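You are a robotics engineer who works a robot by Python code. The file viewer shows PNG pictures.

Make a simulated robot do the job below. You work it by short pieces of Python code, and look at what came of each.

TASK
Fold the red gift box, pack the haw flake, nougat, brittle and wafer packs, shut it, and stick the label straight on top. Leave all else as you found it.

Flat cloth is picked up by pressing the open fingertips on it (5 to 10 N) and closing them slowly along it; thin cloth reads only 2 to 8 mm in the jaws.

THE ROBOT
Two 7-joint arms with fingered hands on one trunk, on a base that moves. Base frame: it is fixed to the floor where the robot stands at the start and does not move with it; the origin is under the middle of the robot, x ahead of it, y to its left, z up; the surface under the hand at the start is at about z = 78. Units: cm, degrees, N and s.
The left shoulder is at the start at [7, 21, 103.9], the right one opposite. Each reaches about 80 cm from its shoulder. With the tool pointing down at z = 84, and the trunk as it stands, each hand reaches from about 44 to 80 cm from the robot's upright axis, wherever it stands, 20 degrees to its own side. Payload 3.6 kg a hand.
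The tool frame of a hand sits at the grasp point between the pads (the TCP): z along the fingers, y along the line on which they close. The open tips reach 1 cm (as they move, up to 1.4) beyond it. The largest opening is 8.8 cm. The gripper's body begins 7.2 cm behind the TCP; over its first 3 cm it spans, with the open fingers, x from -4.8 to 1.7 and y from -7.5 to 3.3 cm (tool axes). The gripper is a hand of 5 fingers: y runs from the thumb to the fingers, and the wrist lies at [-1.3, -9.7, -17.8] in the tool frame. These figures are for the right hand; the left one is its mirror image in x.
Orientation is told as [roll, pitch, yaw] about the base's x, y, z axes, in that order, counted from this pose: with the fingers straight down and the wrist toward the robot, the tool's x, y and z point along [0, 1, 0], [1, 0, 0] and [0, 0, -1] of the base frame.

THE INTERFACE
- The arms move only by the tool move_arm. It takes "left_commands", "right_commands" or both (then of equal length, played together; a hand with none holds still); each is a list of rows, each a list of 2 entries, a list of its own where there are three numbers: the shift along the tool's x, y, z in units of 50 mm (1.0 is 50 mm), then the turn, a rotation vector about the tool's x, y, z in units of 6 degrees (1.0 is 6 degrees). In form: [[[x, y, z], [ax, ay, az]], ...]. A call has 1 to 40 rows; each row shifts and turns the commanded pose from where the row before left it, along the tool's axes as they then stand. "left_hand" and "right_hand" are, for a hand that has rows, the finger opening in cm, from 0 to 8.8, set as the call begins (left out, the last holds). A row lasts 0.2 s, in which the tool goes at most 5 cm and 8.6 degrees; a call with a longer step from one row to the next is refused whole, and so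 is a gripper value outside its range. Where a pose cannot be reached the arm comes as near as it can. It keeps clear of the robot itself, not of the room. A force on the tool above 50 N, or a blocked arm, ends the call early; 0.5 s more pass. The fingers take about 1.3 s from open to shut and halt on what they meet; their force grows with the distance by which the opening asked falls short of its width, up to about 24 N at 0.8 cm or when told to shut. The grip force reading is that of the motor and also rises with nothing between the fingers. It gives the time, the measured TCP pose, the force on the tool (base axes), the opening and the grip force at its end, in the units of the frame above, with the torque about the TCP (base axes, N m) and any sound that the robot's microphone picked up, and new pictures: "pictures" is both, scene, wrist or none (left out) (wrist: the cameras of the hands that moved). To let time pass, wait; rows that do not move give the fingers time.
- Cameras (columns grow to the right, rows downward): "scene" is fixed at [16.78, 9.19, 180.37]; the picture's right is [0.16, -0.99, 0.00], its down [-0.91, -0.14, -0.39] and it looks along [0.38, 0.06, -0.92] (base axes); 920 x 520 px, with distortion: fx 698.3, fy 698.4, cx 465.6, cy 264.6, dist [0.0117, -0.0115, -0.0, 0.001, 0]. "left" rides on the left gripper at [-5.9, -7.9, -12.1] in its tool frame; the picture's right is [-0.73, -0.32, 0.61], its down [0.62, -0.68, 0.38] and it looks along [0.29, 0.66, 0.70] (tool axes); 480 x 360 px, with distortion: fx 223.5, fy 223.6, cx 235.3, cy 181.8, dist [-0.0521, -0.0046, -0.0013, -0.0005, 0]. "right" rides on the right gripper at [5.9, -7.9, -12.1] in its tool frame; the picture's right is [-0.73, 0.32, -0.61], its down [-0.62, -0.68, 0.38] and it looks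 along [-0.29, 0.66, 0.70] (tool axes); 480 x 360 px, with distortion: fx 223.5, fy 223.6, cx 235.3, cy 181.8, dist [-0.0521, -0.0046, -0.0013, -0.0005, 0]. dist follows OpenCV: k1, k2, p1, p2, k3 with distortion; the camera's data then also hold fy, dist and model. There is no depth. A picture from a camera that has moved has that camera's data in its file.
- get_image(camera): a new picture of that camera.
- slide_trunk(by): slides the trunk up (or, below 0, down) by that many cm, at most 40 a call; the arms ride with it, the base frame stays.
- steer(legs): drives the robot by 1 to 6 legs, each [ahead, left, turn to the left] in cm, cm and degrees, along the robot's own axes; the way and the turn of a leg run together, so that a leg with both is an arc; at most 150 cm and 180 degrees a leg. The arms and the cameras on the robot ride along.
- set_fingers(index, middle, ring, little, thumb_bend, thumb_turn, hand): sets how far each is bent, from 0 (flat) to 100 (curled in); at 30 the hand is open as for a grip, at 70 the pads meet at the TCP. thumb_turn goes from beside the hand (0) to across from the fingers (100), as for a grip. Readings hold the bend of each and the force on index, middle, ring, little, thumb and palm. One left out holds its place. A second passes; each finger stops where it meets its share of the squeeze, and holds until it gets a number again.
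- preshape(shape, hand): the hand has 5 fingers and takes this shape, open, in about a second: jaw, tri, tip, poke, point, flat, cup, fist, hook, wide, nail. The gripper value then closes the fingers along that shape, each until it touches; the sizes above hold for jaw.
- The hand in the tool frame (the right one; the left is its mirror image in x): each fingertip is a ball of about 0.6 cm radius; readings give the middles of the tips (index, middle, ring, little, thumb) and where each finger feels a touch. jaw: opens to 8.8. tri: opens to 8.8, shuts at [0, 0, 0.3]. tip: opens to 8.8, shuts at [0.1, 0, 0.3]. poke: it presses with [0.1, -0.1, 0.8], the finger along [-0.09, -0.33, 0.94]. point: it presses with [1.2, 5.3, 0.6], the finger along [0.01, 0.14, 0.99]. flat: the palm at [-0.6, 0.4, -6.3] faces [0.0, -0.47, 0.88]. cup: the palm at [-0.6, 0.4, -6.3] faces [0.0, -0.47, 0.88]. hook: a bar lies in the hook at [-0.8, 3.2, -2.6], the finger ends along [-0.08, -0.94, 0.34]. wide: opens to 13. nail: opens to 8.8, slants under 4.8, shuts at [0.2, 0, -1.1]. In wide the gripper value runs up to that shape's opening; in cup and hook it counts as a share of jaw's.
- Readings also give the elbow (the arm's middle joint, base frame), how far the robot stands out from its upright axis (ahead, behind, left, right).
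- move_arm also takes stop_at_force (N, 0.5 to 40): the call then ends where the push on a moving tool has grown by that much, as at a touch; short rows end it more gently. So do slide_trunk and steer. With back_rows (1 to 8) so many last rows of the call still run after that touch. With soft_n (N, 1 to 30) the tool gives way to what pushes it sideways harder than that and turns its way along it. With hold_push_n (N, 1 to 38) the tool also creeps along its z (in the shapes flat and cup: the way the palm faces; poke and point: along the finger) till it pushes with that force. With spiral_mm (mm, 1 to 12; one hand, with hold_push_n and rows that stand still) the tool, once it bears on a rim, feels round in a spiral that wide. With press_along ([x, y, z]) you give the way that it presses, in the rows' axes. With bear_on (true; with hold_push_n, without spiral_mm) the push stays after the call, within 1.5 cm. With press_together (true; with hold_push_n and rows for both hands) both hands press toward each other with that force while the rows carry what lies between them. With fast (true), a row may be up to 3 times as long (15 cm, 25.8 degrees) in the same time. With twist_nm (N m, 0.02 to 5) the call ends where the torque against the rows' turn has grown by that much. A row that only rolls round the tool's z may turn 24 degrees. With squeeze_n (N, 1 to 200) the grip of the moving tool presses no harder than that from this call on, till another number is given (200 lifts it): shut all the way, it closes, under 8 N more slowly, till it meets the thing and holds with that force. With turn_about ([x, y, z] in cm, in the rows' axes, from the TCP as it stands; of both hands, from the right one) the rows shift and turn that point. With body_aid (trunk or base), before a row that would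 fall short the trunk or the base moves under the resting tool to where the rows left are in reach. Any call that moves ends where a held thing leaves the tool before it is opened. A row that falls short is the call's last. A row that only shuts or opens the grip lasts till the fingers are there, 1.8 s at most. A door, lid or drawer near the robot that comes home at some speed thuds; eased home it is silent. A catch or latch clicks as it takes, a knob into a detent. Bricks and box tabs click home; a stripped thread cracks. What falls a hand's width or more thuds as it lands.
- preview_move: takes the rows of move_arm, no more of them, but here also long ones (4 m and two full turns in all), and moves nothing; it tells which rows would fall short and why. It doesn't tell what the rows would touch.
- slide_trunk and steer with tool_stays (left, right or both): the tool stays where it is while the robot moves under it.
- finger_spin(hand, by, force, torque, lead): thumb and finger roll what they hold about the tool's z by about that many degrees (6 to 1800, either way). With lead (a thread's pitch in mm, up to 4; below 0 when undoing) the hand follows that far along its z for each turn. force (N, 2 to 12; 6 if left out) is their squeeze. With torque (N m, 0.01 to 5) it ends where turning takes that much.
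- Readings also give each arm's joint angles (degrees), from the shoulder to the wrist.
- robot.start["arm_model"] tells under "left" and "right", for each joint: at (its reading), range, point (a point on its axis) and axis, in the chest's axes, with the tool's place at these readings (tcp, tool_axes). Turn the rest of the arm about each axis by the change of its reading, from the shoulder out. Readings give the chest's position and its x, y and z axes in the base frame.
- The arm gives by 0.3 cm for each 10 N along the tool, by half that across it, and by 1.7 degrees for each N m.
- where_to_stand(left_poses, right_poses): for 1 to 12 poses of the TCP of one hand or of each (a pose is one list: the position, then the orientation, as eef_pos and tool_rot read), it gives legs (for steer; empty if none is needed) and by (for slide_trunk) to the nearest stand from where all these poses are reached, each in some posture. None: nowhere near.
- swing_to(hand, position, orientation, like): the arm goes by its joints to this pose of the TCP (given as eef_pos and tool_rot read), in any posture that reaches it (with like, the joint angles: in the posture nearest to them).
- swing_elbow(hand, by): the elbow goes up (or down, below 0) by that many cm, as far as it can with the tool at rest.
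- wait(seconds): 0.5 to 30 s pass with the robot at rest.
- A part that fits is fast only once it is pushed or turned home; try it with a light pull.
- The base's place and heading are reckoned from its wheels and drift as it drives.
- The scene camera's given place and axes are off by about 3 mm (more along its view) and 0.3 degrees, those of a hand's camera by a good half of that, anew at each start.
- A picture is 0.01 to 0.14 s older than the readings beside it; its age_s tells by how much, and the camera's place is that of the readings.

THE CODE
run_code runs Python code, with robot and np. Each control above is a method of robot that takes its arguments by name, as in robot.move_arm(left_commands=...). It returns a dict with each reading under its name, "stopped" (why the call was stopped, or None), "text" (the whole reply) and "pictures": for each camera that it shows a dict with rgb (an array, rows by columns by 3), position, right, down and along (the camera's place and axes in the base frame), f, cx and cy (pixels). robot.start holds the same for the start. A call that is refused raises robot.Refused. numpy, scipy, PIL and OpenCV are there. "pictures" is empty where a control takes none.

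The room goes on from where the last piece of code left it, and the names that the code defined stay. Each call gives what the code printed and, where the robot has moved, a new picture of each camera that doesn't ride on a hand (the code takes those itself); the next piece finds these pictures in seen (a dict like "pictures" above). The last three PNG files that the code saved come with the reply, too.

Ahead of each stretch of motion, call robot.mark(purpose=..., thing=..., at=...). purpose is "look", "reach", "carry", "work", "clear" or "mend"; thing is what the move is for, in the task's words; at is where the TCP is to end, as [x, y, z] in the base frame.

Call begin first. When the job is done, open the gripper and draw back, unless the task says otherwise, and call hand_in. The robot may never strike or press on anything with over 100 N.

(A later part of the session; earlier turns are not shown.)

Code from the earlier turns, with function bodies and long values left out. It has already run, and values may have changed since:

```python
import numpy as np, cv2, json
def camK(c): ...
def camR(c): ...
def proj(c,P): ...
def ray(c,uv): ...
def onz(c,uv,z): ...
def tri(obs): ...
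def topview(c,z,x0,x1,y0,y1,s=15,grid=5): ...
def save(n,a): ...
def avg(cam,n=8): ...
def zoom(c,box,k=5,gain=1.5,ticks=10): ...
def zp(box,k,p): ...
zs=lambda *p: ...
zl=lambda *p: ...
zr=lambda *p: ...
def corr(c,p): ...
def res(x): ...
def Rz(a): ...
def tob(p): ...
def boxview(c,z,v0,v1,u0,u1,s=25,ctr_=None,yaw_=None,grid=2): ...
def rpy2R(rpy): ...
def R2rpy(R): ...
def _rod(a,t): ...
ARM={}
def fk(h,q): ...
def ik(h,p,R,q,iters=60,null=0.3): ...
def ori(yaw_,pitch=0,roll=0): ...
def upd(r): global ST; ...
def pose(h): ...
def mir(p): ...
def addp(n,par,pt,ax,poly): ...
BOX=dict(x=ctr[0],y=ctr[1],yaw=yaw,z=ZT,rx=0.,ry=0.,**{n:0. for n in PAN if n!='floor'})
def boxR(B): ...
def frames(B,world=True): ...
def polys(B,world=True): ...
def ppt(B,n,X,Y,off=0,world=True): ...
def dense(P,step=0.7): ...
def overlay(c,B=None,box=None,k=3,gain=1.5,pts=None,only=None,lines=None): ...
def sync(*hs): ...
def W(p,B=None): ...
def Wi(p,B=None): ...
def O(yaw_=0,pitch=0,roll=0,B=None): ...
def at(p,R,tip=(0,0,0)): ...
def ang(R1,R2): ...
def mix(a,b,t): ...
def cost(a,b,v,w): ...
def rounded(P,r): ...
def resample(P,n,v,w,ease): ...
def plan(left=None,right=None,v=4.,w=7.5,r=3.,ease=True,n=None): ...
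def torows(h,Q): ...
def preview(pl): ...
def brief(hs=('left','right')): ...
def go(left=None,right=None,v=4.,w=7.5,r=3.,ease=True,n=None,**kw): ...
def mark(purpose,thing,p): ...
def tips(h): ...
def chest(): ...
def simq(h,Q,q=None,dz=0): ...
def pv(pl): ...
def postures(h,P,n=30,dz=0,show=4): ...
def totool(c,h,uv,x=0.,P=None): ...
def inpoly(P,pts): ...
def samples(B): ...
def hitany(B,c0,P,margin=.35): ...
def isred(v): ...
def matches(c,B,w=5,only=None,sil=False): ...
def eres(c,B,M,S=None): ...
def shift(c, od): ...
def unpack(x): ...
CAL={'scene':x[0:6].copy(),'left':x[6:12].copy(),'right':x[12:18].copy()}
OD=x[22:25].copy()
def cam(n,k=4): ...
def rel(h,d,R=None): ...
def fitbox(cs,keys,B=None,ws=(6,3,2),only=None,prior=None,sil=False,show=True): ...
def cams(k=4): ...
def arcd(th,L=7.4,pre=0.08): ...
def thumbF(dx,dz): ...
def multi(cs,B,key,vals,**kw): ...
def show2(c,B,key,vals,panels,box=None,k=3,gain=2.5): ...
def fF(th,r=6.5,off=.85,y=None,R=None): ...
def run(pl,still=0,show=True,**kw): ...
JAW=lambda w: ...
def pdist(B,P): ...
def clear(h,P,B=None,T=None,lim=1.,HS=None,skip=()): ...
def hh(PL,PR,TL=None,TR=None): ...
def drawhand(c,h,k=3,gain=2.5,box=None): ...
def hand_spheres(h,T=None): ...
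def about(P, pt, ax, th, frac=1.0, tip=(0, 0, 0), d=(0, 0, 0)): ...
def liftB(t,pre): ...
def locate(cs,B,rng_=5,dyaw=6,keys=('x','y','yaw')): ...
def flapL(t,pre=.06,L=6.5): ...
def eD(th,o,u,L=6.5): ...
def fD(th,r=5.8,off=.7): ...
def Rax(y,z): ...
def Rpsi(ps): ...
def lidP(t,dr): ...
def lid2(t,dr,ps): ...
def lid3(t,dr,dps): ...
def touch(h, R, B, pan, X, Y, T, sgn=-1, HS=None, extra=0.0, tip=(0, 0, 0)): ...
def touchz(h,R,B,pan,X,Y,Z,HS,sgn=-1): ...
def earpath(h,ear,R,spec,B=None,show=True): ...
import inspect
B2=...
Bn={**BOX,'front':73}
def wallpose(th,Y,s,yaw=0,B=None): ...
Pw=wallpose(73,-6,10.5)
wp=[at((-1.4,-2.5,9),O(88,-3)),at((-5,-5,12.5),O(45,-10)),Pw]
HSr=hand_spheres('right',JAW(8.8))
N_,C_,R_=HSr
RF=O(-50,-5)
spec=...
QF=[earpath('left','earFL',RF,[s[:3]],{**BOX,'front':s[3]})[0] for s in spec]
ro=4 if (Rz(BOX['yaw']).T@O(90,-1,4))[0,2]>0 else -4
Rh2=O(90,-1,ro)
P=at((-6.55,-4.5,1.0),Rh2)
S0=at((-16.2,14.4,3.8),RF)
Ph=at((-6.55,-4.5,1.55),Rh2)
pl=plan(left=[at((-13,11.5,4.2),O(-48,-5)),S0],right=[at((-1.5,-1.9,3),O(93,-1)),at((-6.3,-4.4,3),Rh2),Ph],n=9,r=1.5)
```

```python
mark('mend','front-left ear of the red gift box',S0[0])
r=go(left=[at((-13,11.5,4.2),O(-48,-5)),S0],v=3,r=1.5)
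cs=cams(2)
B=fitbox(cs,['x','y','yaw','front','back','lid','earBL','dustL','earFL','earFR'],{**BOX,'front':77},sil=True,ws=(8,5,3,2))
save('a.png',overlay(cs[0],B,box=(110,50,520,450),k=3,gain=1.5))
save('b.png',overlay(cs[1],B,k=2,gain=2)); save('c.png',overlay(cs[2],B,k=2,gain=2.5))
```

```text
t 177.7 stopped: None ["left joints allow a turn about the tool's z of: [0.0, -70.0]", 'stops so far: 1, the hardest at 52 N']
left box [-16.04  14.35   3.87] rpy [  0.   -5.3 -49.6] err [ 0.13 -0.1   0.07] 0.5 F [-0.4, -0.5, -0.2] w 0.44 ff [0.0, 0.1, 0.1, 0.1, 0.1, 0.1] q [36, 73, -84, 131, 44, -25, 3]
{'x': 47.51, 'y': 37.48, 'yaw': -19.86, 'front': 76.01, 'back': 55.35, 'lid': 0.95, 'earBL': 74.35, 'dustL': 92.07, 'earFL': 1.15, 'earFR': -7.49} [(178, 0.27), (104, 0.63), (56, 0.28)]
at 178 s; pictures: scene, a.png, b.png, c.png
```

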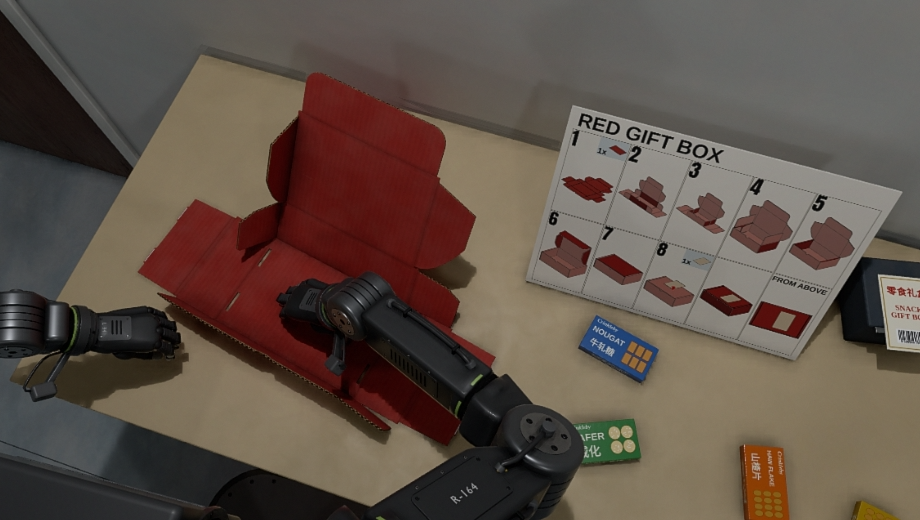

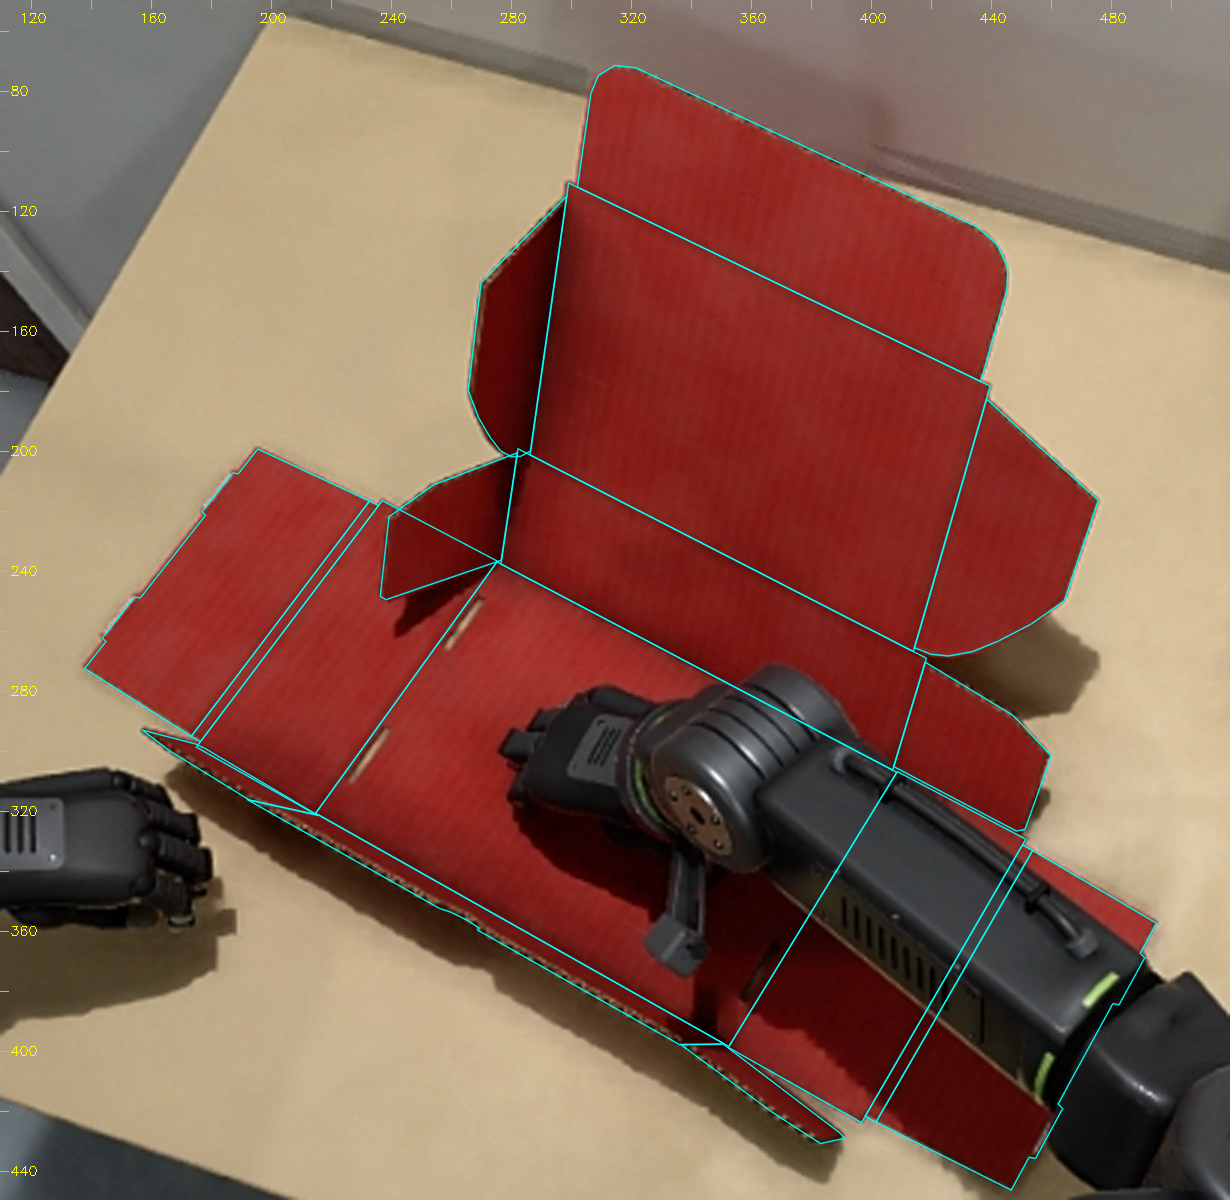

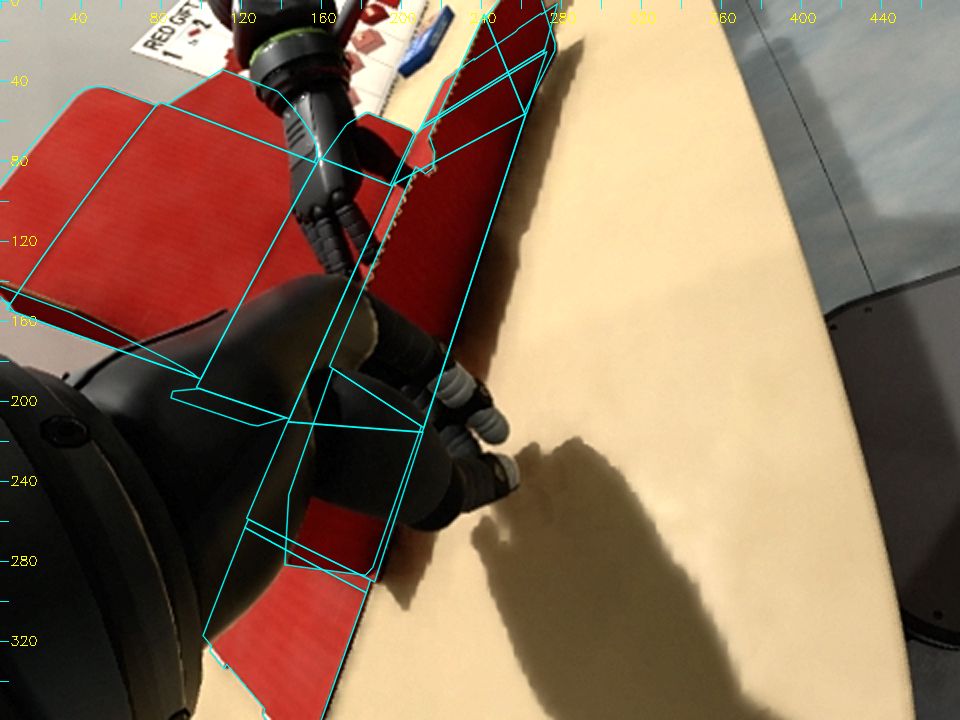

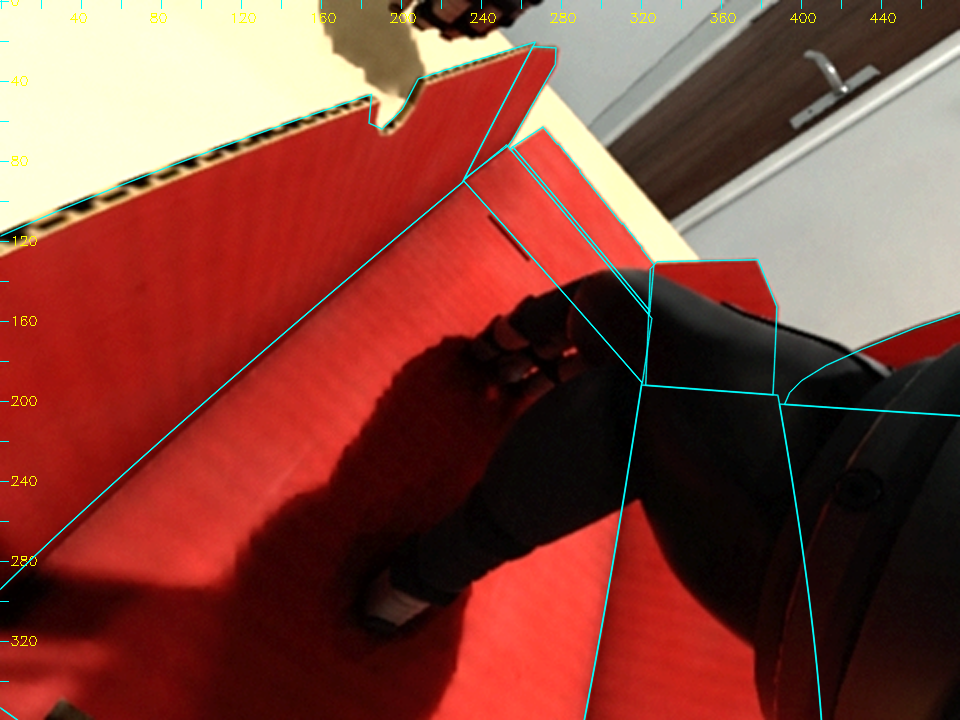

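```python
BOX.update(B)
Rh2=O(90,-1,ro); Ph=at((-6.5,-4.5,1.55),Rh2)
mark('reach','floor of the red gift box, at the front wall',Ph[0])
r=go(right=[at((-1.5,-1.9,2.8),O(93,-1)),at((-6.3,-4.4,2.8),Rh2),Ph],v=2.2,r=1.2)
mark('work','floor of the red gift box',at((-6.5,-4.5,.9),Rh2)[0])
r=go(right=[at((-6.5,-4.5,.95),Rh2)],n=1,still=5,hold_push_n=18,bear_on=True)
RF=O(-50,-5)
spec=[(0,3.8,4.8,78),(25,4,4.6,83),(45,4.2,4.4,83),(65,4.4,4.5,83),(85,4.6,4.7,82),(105,4.6,4.6,76),(120,4.5,4.8,70),(135,4.3,5.2,66),(147,4.1,5.3,64)]
QF=[earpath('left','earFL',RF,[s[:3]],{**BOX,'front':s[3]},show=False)[0] for s in spec]
mark('work','front-left ear of the red gift box',QF[2][0])
r=go(left=QF[:3],v=2,r=1)
cs=cams(2)
B=fitbox(cs,['x','y','yaw','front','back','lid','earBL','dustL','earFL','earFR'],{**BOX,'front':83,'earFL':45},sil=True,ws=(8,5,3,2))
save('a.png',overlay(cs[0],B,box=(110,50,520,450),k=3,gain=1.5))
save('b.png',overlay(cs[1],B,k=2,gain=2)); save('c.png',overlay(cs[2],B,k=2,gain=2.5)); brief()
```

```text
t 179.3 stopped: None ["right joints allow a turn about the tool's z of: [100.0, -230.0]", 'stops so far: 1, the hardest at 52 N']
right box [-6.57 -4.42  1.19] rpy [-3.7 -0.2 90.5] err [-0.04  0.1  -0.36] 1.0 F [0.5, -1.3, 2.3] w 8.08 ff [0.0, 2.3, 0.1, 0.0, 0.1, 0.0] q [36, 45, -78, 118, 44, -46, -5]
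t 181.3 stopped: None ["right joints allow a turn about the tool's z of: [100.0, -220.0]", 'stops so far: 1, the hardest at 52 N']
right box [-6.53 -4.38  0.8 ] rpy [-4.  -1.7 90.3] err [ 0.01  0.12 -0.15] 0.7 F [-0.1, -5.1, 19.4] w 7.86 ff [0.0, 18.2, 0.0, 0.0, 1.6, 0.1] q [36, 45, -77, 118, 44, -44, -6]
t 183.5 stopped: None ["left joints allow a turn about the tool's z of: [200.0, 0.0]", 'stops so far: 1, the hardest at 52 N']
left box [-7.76 17.8   4.2 ] rpy [ -0.   -5.3 -50. ] err [ 0.12  0.02 -0.  ] 0.3 F [-1.2, 0.3, -0.4] w 0.43 ff [0.1, 1.1, 0.1, 0.0, 0.0, 0.0] q [49, 67, -85, 116, 75, -27, -22]
{'x': 47.47, 'y': 37.6, 'yaw': -19.97, 'front': 83.02, 'back': 54.94, 'lid': 1.04, 'earBL': 75.21, 'dustL': 92.46, 'earFL': 50.38, 'earFR': -7.49} [(140, 0.41), (113, 0.28), (33, 0.56)]
left box [-7.76 17.8   4.2 ] rpy [ -0.   -5.3 -50. ] err [ 0.12  0.02 -0.  ] 0.3 F [-1.2, 0.3, -0.4] w 0.43 ff [0.1, 1.1, 0.1, 0.0, 0.0, 0.0] q [49, 67, -85, 116, 75, -27, -22]
right box [-6.5  -4.4   0.79] rpy [-3.9 -1.  90.4] err [ 0.03  0.09 -0.16] 0.4 F [0.2, -5.7, 19.0] w 7.67 ff [0.0, 14.2, 0.0, 0.0, 5.4, 0.0] q [36, 45, -77, 118, 44, -45, -6]
at 184 s; pictures: scene, a.png, b.png, c.png
```

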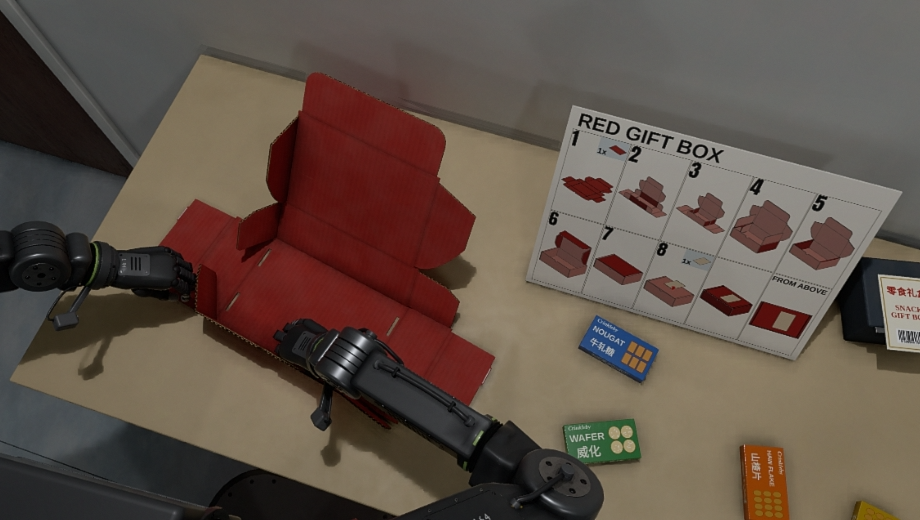

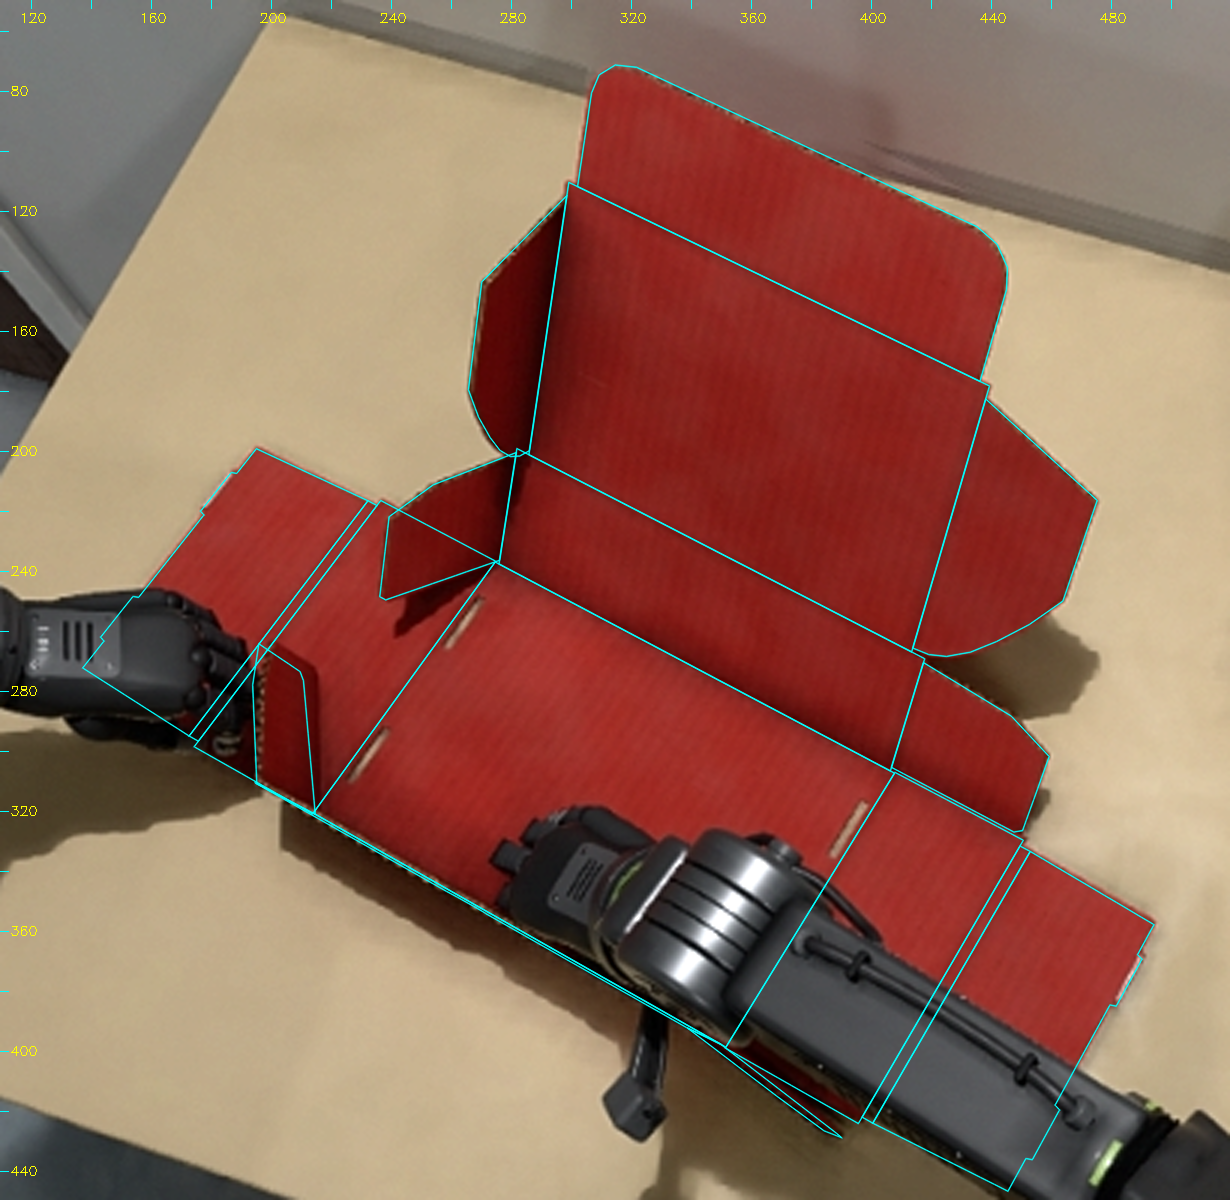

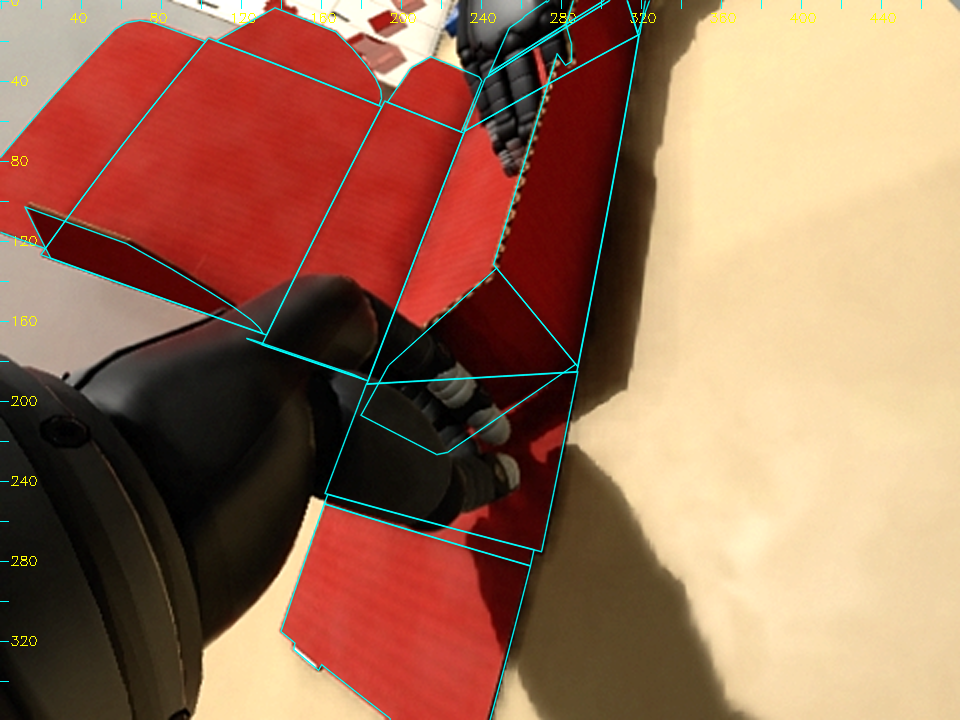

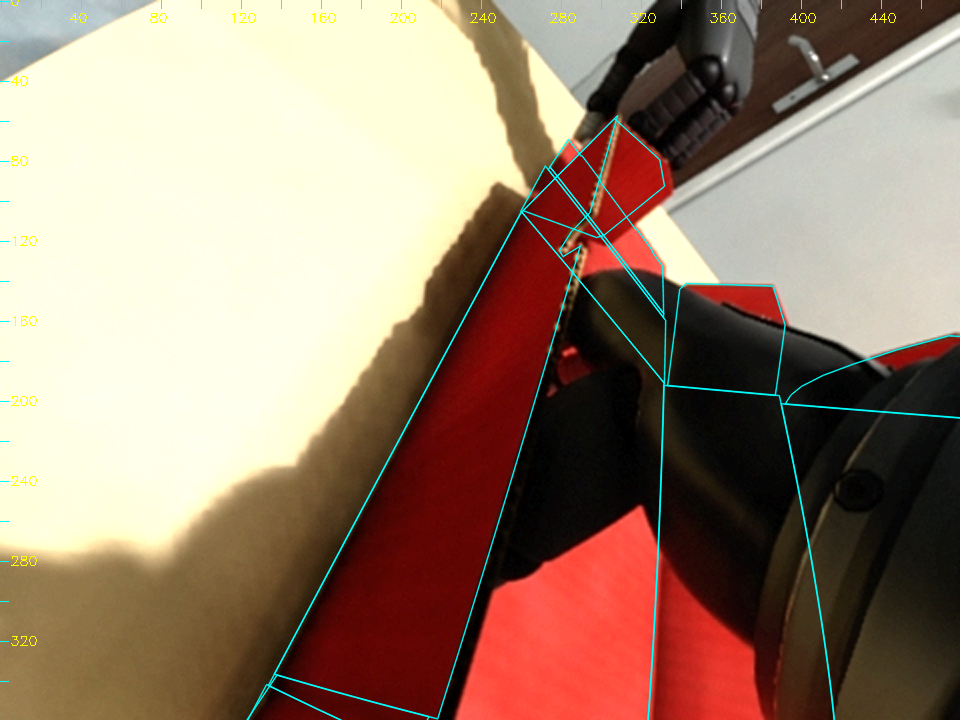

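```python
BOX.update(B)
mark('work','front-left ear of the red gift box',QF[-1][0])
r=go(left=QF[3:],v=2,r=1)
cs=cams(2)
B=fitbox(cs,['x','y','yaw','front','back','lid','earBL','dustL','earFL','earFR'],{**BOX,'front':68,'earFL':142},sil=True,ws=(8,5,3,2))
save('a.png',overlay(cs[0],B,box=(110,50,520,450),k=3,gain=1.5))
save('b.png',overlay(cs[1],B,k=2,gain=2)); save('c.png',overlay(cs[2],B,k=2,gain=2.5)); brief()
```

```text
t 186.7 stopped: None ["left joints allow a turn about the tool's z of: [210.0, -60.0]", 'stops so far: 1, the hardest at 52 N']
left box [-5.79  8.49  4.29] rpy [  0.1  -5.3 -49.9] err [ 0.06 -0.17  0.19] 0.3 F [1.3, 0.9, 0.6] w 0.31 ff [0.6, 0.0, 0.0, 0.0, 0.0, 0.1] q [45, 53, -81, 118, 51, -37, 3]
{'x': 47.47, 'y': 37.5, 'yaw': -19.89, 'front': 73.6, 'back': 56.45, 'lid': -0.5, 'earBL': 73.53, 'dustL': 92.72, 'earFL': 149.01, 'earFR': -8.47} [(148, 0.31), (61, 0.53), (25, 0.42)]
left box [-5.79  8.49  4.29] rpy [  0.1  -5.3 -49.9] err [ 0.06 -0.17  0.19] 0.3 F [1.3, 0.9, 0.6] w 0.31 ff [0.6, 0.0, 0.0, 0.0, 0.0, 0.1] q [45, 53, -81, 118, 51, -37, 3]
right box [-6.45 -4.51  0.82] rpy [-3.9 -1.  90.4] err [ 0.    0.1  -0.13] 0.3 F [-0.7, -2.9, 16.9] w 7.54 ff [0.0, 13.5, 0.0, 0.0, 3.4, 0.0] q [36, 45, -77, 118, 44, -45, -6]
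at 188 s; pictures: scene, a.png, b.png, c.png
```

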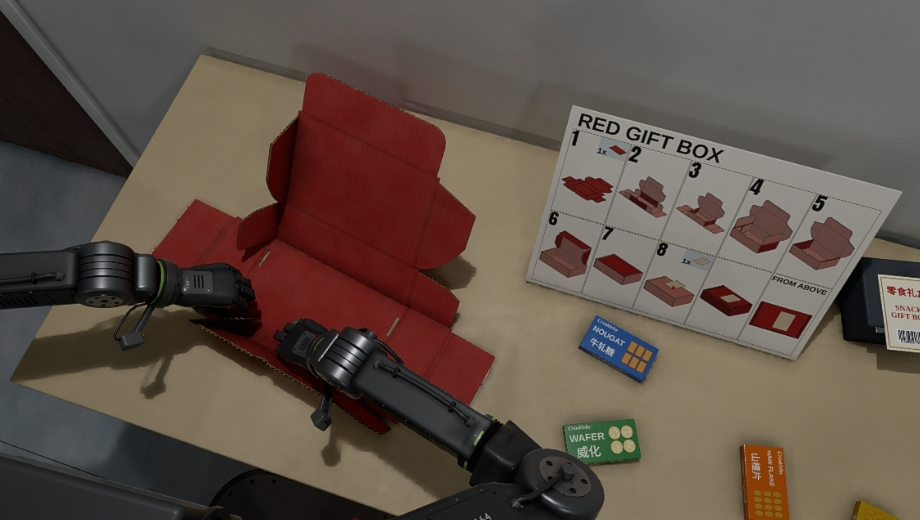

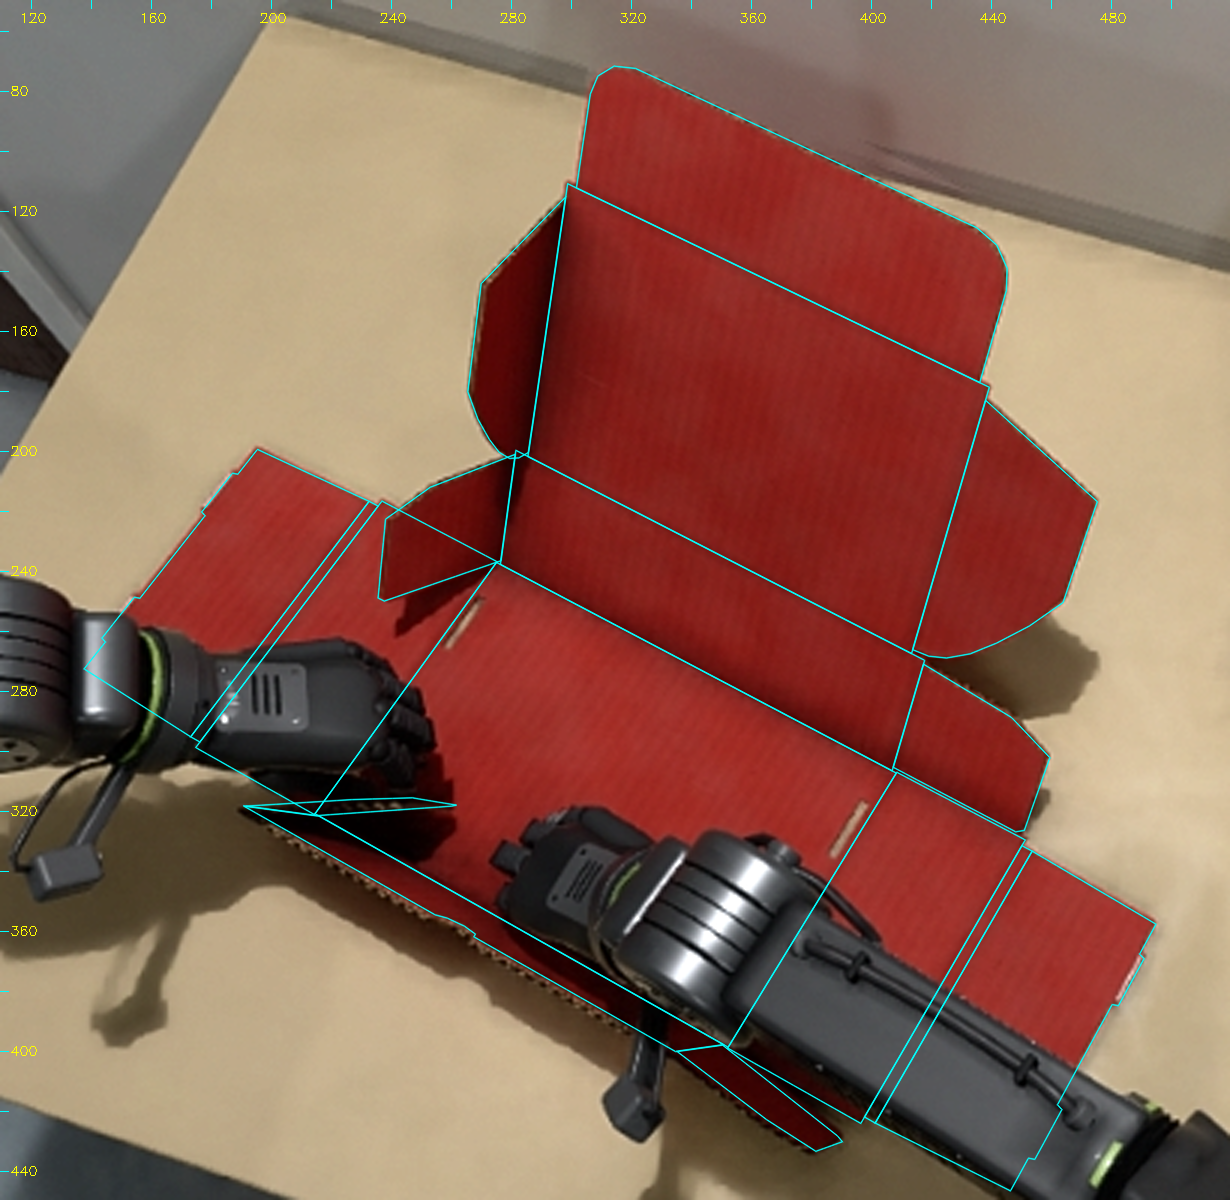

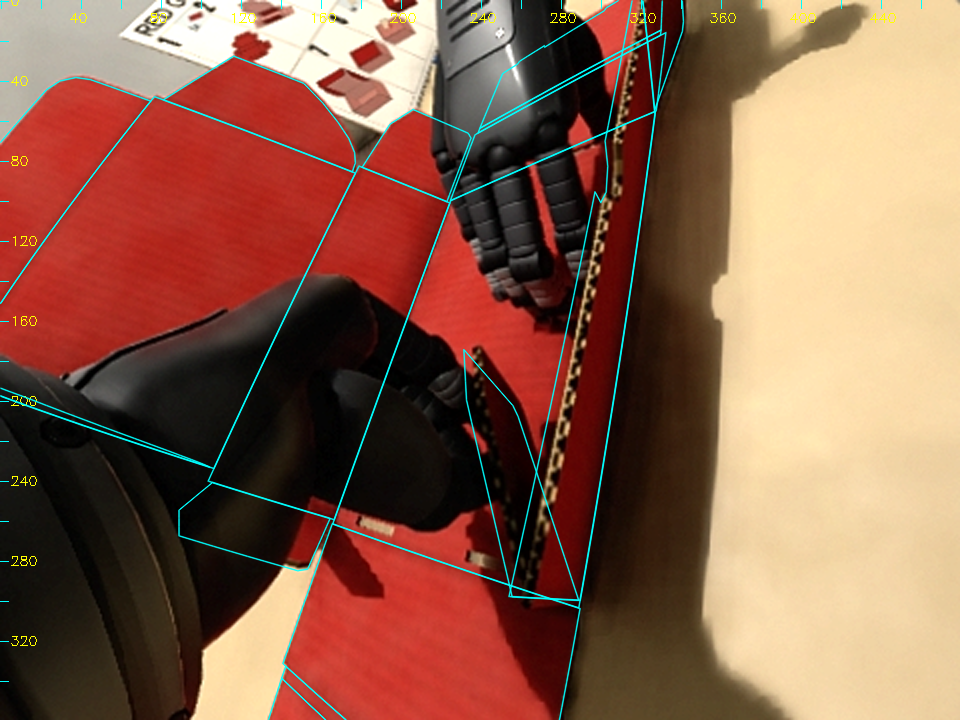

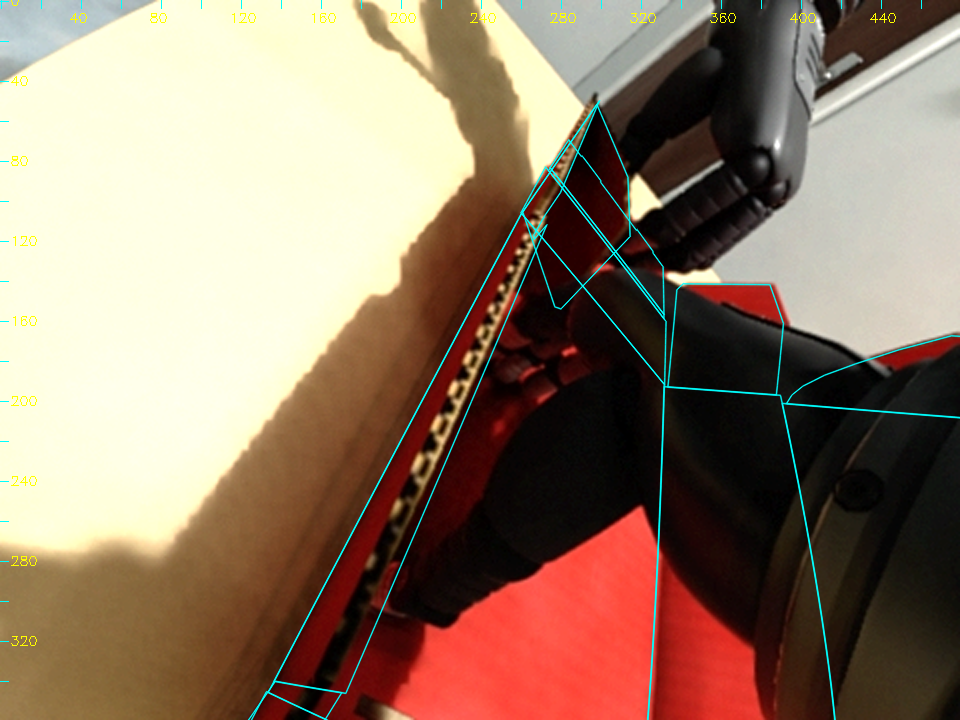

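```python
BOX.update(B); BOX['earFL']=84.; BOX['front']=74.; BOX['back']=55.5; BOX['lid']=1.
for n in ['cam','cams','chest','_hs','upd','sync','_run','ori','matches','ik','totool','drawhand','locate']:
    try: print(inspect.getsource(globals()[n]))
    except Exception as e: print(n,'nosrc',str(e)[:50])
print(OD); print(CAL)
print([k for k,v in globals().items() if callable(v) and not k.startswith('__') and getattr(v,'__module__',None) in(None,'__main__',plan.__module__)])
print(ARM['right'])
```

```text
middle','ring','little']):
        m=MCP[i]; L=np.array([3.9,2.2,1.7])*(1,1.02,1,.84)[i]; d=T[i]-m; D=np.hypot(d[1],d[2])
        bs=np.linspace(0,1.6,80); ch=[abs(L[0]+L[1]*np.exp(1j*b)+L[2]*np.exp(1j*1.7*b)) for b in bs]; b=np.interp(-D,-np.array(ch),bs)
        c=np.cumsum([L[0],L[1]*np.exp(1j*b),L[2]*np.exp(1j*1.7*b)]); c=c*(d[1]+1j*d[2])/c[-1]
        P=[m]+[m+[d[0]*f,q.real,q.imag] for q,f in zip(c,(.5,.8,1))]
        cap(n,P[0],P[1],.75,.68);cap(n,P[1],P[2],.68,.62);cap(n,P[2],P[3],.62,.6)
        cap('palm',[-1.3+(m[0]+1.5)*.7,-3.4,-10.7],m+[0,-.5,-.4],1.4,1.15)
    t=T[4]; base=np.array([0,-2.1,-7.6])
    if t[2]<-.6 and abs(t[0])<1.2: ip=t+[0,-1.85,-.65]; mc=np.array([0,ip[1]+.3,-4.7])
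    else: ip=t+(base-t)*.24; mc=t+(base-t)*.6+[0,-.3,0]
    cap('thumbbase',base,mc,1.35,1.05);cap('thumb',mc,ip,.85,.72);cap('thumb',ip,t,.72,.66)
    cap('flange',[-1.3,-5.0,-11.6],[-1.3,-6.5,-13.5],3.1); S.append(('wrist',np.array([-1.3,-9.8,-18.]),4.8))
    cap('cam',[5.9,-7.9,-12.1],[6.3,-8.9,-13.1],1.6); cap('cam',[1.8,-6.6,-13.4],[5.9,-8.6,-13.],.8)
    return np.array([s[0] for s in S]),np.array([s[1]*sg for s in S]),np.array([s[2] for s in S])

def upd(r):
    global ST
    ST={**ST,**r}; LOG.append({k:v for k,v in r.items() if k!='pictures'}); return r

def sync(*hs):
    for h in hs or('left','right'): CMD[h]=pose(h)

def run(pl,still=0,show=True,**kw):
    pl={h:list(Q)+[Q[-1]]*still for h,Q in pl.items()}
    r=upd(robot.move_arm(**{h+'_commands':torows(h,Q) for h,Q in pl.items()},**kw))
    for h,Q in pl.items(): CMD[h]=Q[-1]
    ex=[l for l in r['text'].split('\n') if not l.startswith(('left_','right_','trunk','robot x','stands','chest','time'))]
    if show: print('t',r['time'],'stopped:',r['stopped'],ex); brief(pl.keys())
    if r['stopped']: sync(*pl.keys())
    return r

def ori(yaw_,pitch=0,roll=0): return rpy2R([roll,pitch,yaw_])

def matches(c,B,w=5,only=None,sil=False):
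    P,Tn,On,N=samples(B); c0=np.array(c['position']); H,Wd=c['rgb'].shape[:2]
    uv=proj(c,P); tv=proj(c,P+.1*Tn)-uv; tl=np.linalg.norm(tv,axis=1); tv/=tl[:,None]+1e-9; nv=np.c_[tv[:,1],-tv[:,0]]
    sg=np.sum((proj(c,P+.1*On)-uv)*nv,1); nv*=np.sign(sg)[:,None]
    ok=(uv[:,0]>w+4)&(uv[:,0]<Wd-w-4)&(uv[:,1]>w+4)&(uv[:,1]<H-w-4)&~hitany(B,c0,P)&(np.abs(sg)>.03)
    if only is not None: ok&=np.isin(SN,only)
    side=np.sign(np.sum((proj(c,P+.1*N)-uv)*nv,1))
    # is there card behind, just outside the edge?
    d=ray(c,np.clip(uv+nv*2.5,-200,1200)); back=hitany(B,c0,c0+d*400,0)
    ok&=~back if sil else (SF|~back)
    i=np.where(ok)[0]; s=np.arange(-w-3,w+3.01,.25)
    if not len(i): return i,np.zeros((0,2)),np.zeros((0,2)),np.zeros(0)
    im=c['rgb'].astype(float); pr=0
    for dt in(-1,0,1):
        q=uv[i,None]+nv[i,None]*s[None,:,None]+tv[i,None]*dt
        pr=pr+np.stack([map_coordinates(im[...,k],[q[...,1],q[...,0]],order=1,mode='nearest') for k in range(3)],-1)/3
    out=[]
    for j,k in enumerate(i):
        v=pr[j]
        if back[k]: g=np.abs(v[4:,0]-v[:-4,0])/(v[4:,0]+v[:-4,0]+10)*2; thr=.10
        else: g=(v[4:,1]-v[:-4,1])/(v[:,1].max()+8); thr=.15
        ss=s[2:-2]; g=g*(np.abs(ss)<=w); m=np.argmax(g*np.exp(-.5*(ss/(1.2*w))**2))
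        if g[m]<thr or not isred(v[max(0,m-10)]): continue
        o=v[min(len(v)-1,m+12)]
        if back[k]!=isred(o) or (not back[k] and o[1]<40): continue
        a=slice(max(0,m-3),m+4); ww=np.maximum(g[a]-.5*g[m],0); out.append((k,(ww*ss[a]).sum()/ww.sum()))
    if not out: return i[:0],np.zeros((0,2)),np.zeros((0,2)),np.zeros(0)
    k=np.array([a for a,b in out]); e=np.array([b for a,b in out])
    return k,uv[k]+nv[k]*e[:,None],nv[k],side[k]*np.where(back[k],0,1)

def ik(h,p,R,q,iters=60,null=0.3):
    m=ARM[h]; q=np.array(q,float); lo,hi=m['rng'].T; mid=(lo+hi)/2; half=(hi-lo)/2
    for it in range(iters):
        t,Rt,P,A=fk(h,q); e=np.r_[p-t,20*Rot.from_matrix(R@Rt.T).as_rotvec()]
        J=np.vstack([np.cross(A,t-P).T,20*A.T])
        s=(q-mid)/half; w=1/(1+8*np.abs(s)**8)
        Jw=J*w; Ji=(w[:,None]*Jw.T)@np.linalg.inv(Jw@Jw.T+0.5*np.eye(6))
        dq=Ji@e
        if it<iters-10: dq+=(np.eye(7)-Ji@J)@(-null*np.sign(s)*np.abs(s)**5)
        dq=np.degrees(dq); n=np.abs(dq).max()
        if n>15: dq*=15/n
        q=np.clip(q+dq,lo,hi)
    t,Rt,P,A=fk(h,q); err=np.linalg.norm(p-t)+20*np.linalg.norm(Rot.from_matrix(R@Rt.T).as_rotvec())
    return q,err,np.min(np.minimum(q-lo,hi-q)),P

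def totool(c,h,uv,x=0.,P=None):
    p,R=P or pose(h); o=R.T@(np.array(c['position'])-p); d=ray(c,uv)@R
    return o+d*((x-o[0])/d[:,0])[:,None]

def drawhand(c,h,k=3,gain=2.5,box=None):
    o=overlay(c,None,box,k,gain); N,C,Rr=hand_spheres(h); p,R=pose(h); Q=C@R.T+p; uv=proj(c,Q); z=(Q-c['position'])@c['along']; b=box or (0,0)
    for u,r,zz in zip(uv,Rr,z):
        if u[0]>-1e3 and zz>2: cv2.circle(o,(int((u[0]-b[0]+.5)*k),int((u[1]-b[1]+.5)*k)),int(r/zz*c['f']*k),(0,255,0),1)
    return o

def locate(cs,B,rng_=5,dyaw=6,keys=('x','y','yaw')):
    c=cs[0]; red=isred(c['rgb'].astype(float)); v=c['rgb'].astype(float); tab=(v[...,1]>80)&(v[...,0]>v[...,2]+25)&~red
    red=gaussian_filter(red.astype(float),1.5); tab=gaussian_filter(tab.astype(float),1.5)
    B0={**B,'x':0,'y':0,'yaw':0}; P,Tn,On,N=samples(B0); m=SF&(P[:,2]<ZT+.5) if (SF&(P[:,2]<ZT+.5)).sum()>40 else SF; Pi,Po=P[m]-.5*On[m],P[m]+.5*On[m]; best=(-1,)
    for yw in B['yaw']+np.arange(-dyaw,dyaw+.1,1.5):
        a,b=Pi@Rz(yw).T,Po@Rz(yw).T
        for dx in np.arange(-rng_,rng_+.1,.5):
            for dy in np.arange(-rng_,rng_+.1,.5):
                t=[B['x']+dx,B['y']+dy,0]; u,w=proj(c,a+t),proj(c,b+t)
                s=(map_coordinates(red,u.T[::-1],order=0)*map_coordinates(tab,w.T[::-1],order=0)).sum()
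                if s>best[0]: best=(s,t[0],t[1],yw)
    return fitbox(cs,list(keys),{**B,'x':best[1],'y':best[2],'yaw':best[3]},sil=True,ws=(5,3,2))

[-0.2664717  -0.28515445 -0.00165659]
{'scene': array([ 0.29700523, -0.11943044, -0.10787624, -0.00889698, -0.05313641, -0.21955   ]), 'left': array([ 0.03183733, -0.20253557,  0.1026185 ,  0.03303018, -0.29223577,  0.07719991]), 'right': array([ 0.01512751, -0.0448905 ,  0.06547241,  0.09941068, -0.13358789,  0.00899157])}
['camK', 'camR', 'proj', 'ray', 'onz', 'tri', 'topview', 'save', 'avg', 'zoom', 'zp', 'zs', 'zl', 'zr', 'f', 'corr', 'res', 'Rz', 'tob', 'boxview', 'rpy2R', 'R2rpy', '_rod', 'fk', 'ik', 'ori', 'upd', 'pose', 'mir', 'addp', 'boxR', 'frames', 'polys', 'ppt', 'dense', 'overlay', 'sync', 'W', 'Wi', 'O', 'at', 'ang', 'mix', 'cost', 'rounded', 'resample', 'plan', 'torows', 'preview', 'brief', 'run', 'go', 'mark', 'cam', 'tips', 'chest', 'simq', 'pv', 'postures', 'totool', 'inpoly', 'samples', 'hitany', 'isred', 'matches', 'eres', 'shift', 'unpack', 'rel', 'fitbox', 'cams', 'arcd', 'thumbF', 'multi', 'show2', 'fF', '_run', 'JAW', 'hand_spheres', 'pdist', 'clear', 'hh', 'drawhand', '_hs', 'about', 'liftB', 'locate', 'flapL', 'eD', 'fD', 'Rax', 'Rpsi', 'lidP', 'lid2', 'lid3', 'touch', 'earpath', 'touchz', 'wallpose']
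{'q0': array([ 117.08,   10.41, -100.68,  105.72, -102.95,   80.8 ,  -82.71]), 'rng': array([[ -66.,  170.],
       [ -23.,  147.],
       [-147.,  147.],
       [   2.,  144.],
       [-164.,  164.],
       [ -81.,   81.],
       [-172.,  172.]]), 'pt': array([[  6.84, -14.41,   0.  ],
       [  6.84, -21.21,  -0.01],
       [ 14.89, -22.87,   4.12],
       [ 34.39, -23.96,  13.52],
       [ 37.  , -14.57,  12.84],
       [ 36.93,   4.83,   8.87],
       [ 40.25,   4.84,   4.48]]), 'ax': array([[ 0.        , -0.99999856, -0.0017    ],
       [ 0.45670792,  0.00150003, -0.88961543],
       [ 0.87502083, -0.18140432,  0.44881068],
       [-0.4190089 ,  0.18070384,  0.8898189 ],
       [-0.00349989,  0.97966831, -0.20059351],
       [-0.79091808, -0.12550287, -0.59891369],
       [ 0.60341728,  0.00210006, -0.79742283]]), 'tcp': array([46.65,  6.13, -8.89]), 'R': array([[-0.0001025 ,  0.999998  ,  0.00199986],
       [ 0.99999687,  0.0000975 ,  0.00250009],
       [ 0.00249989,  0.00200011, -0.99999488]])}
at 188 s; pictures: none, as the robot has not moved
```

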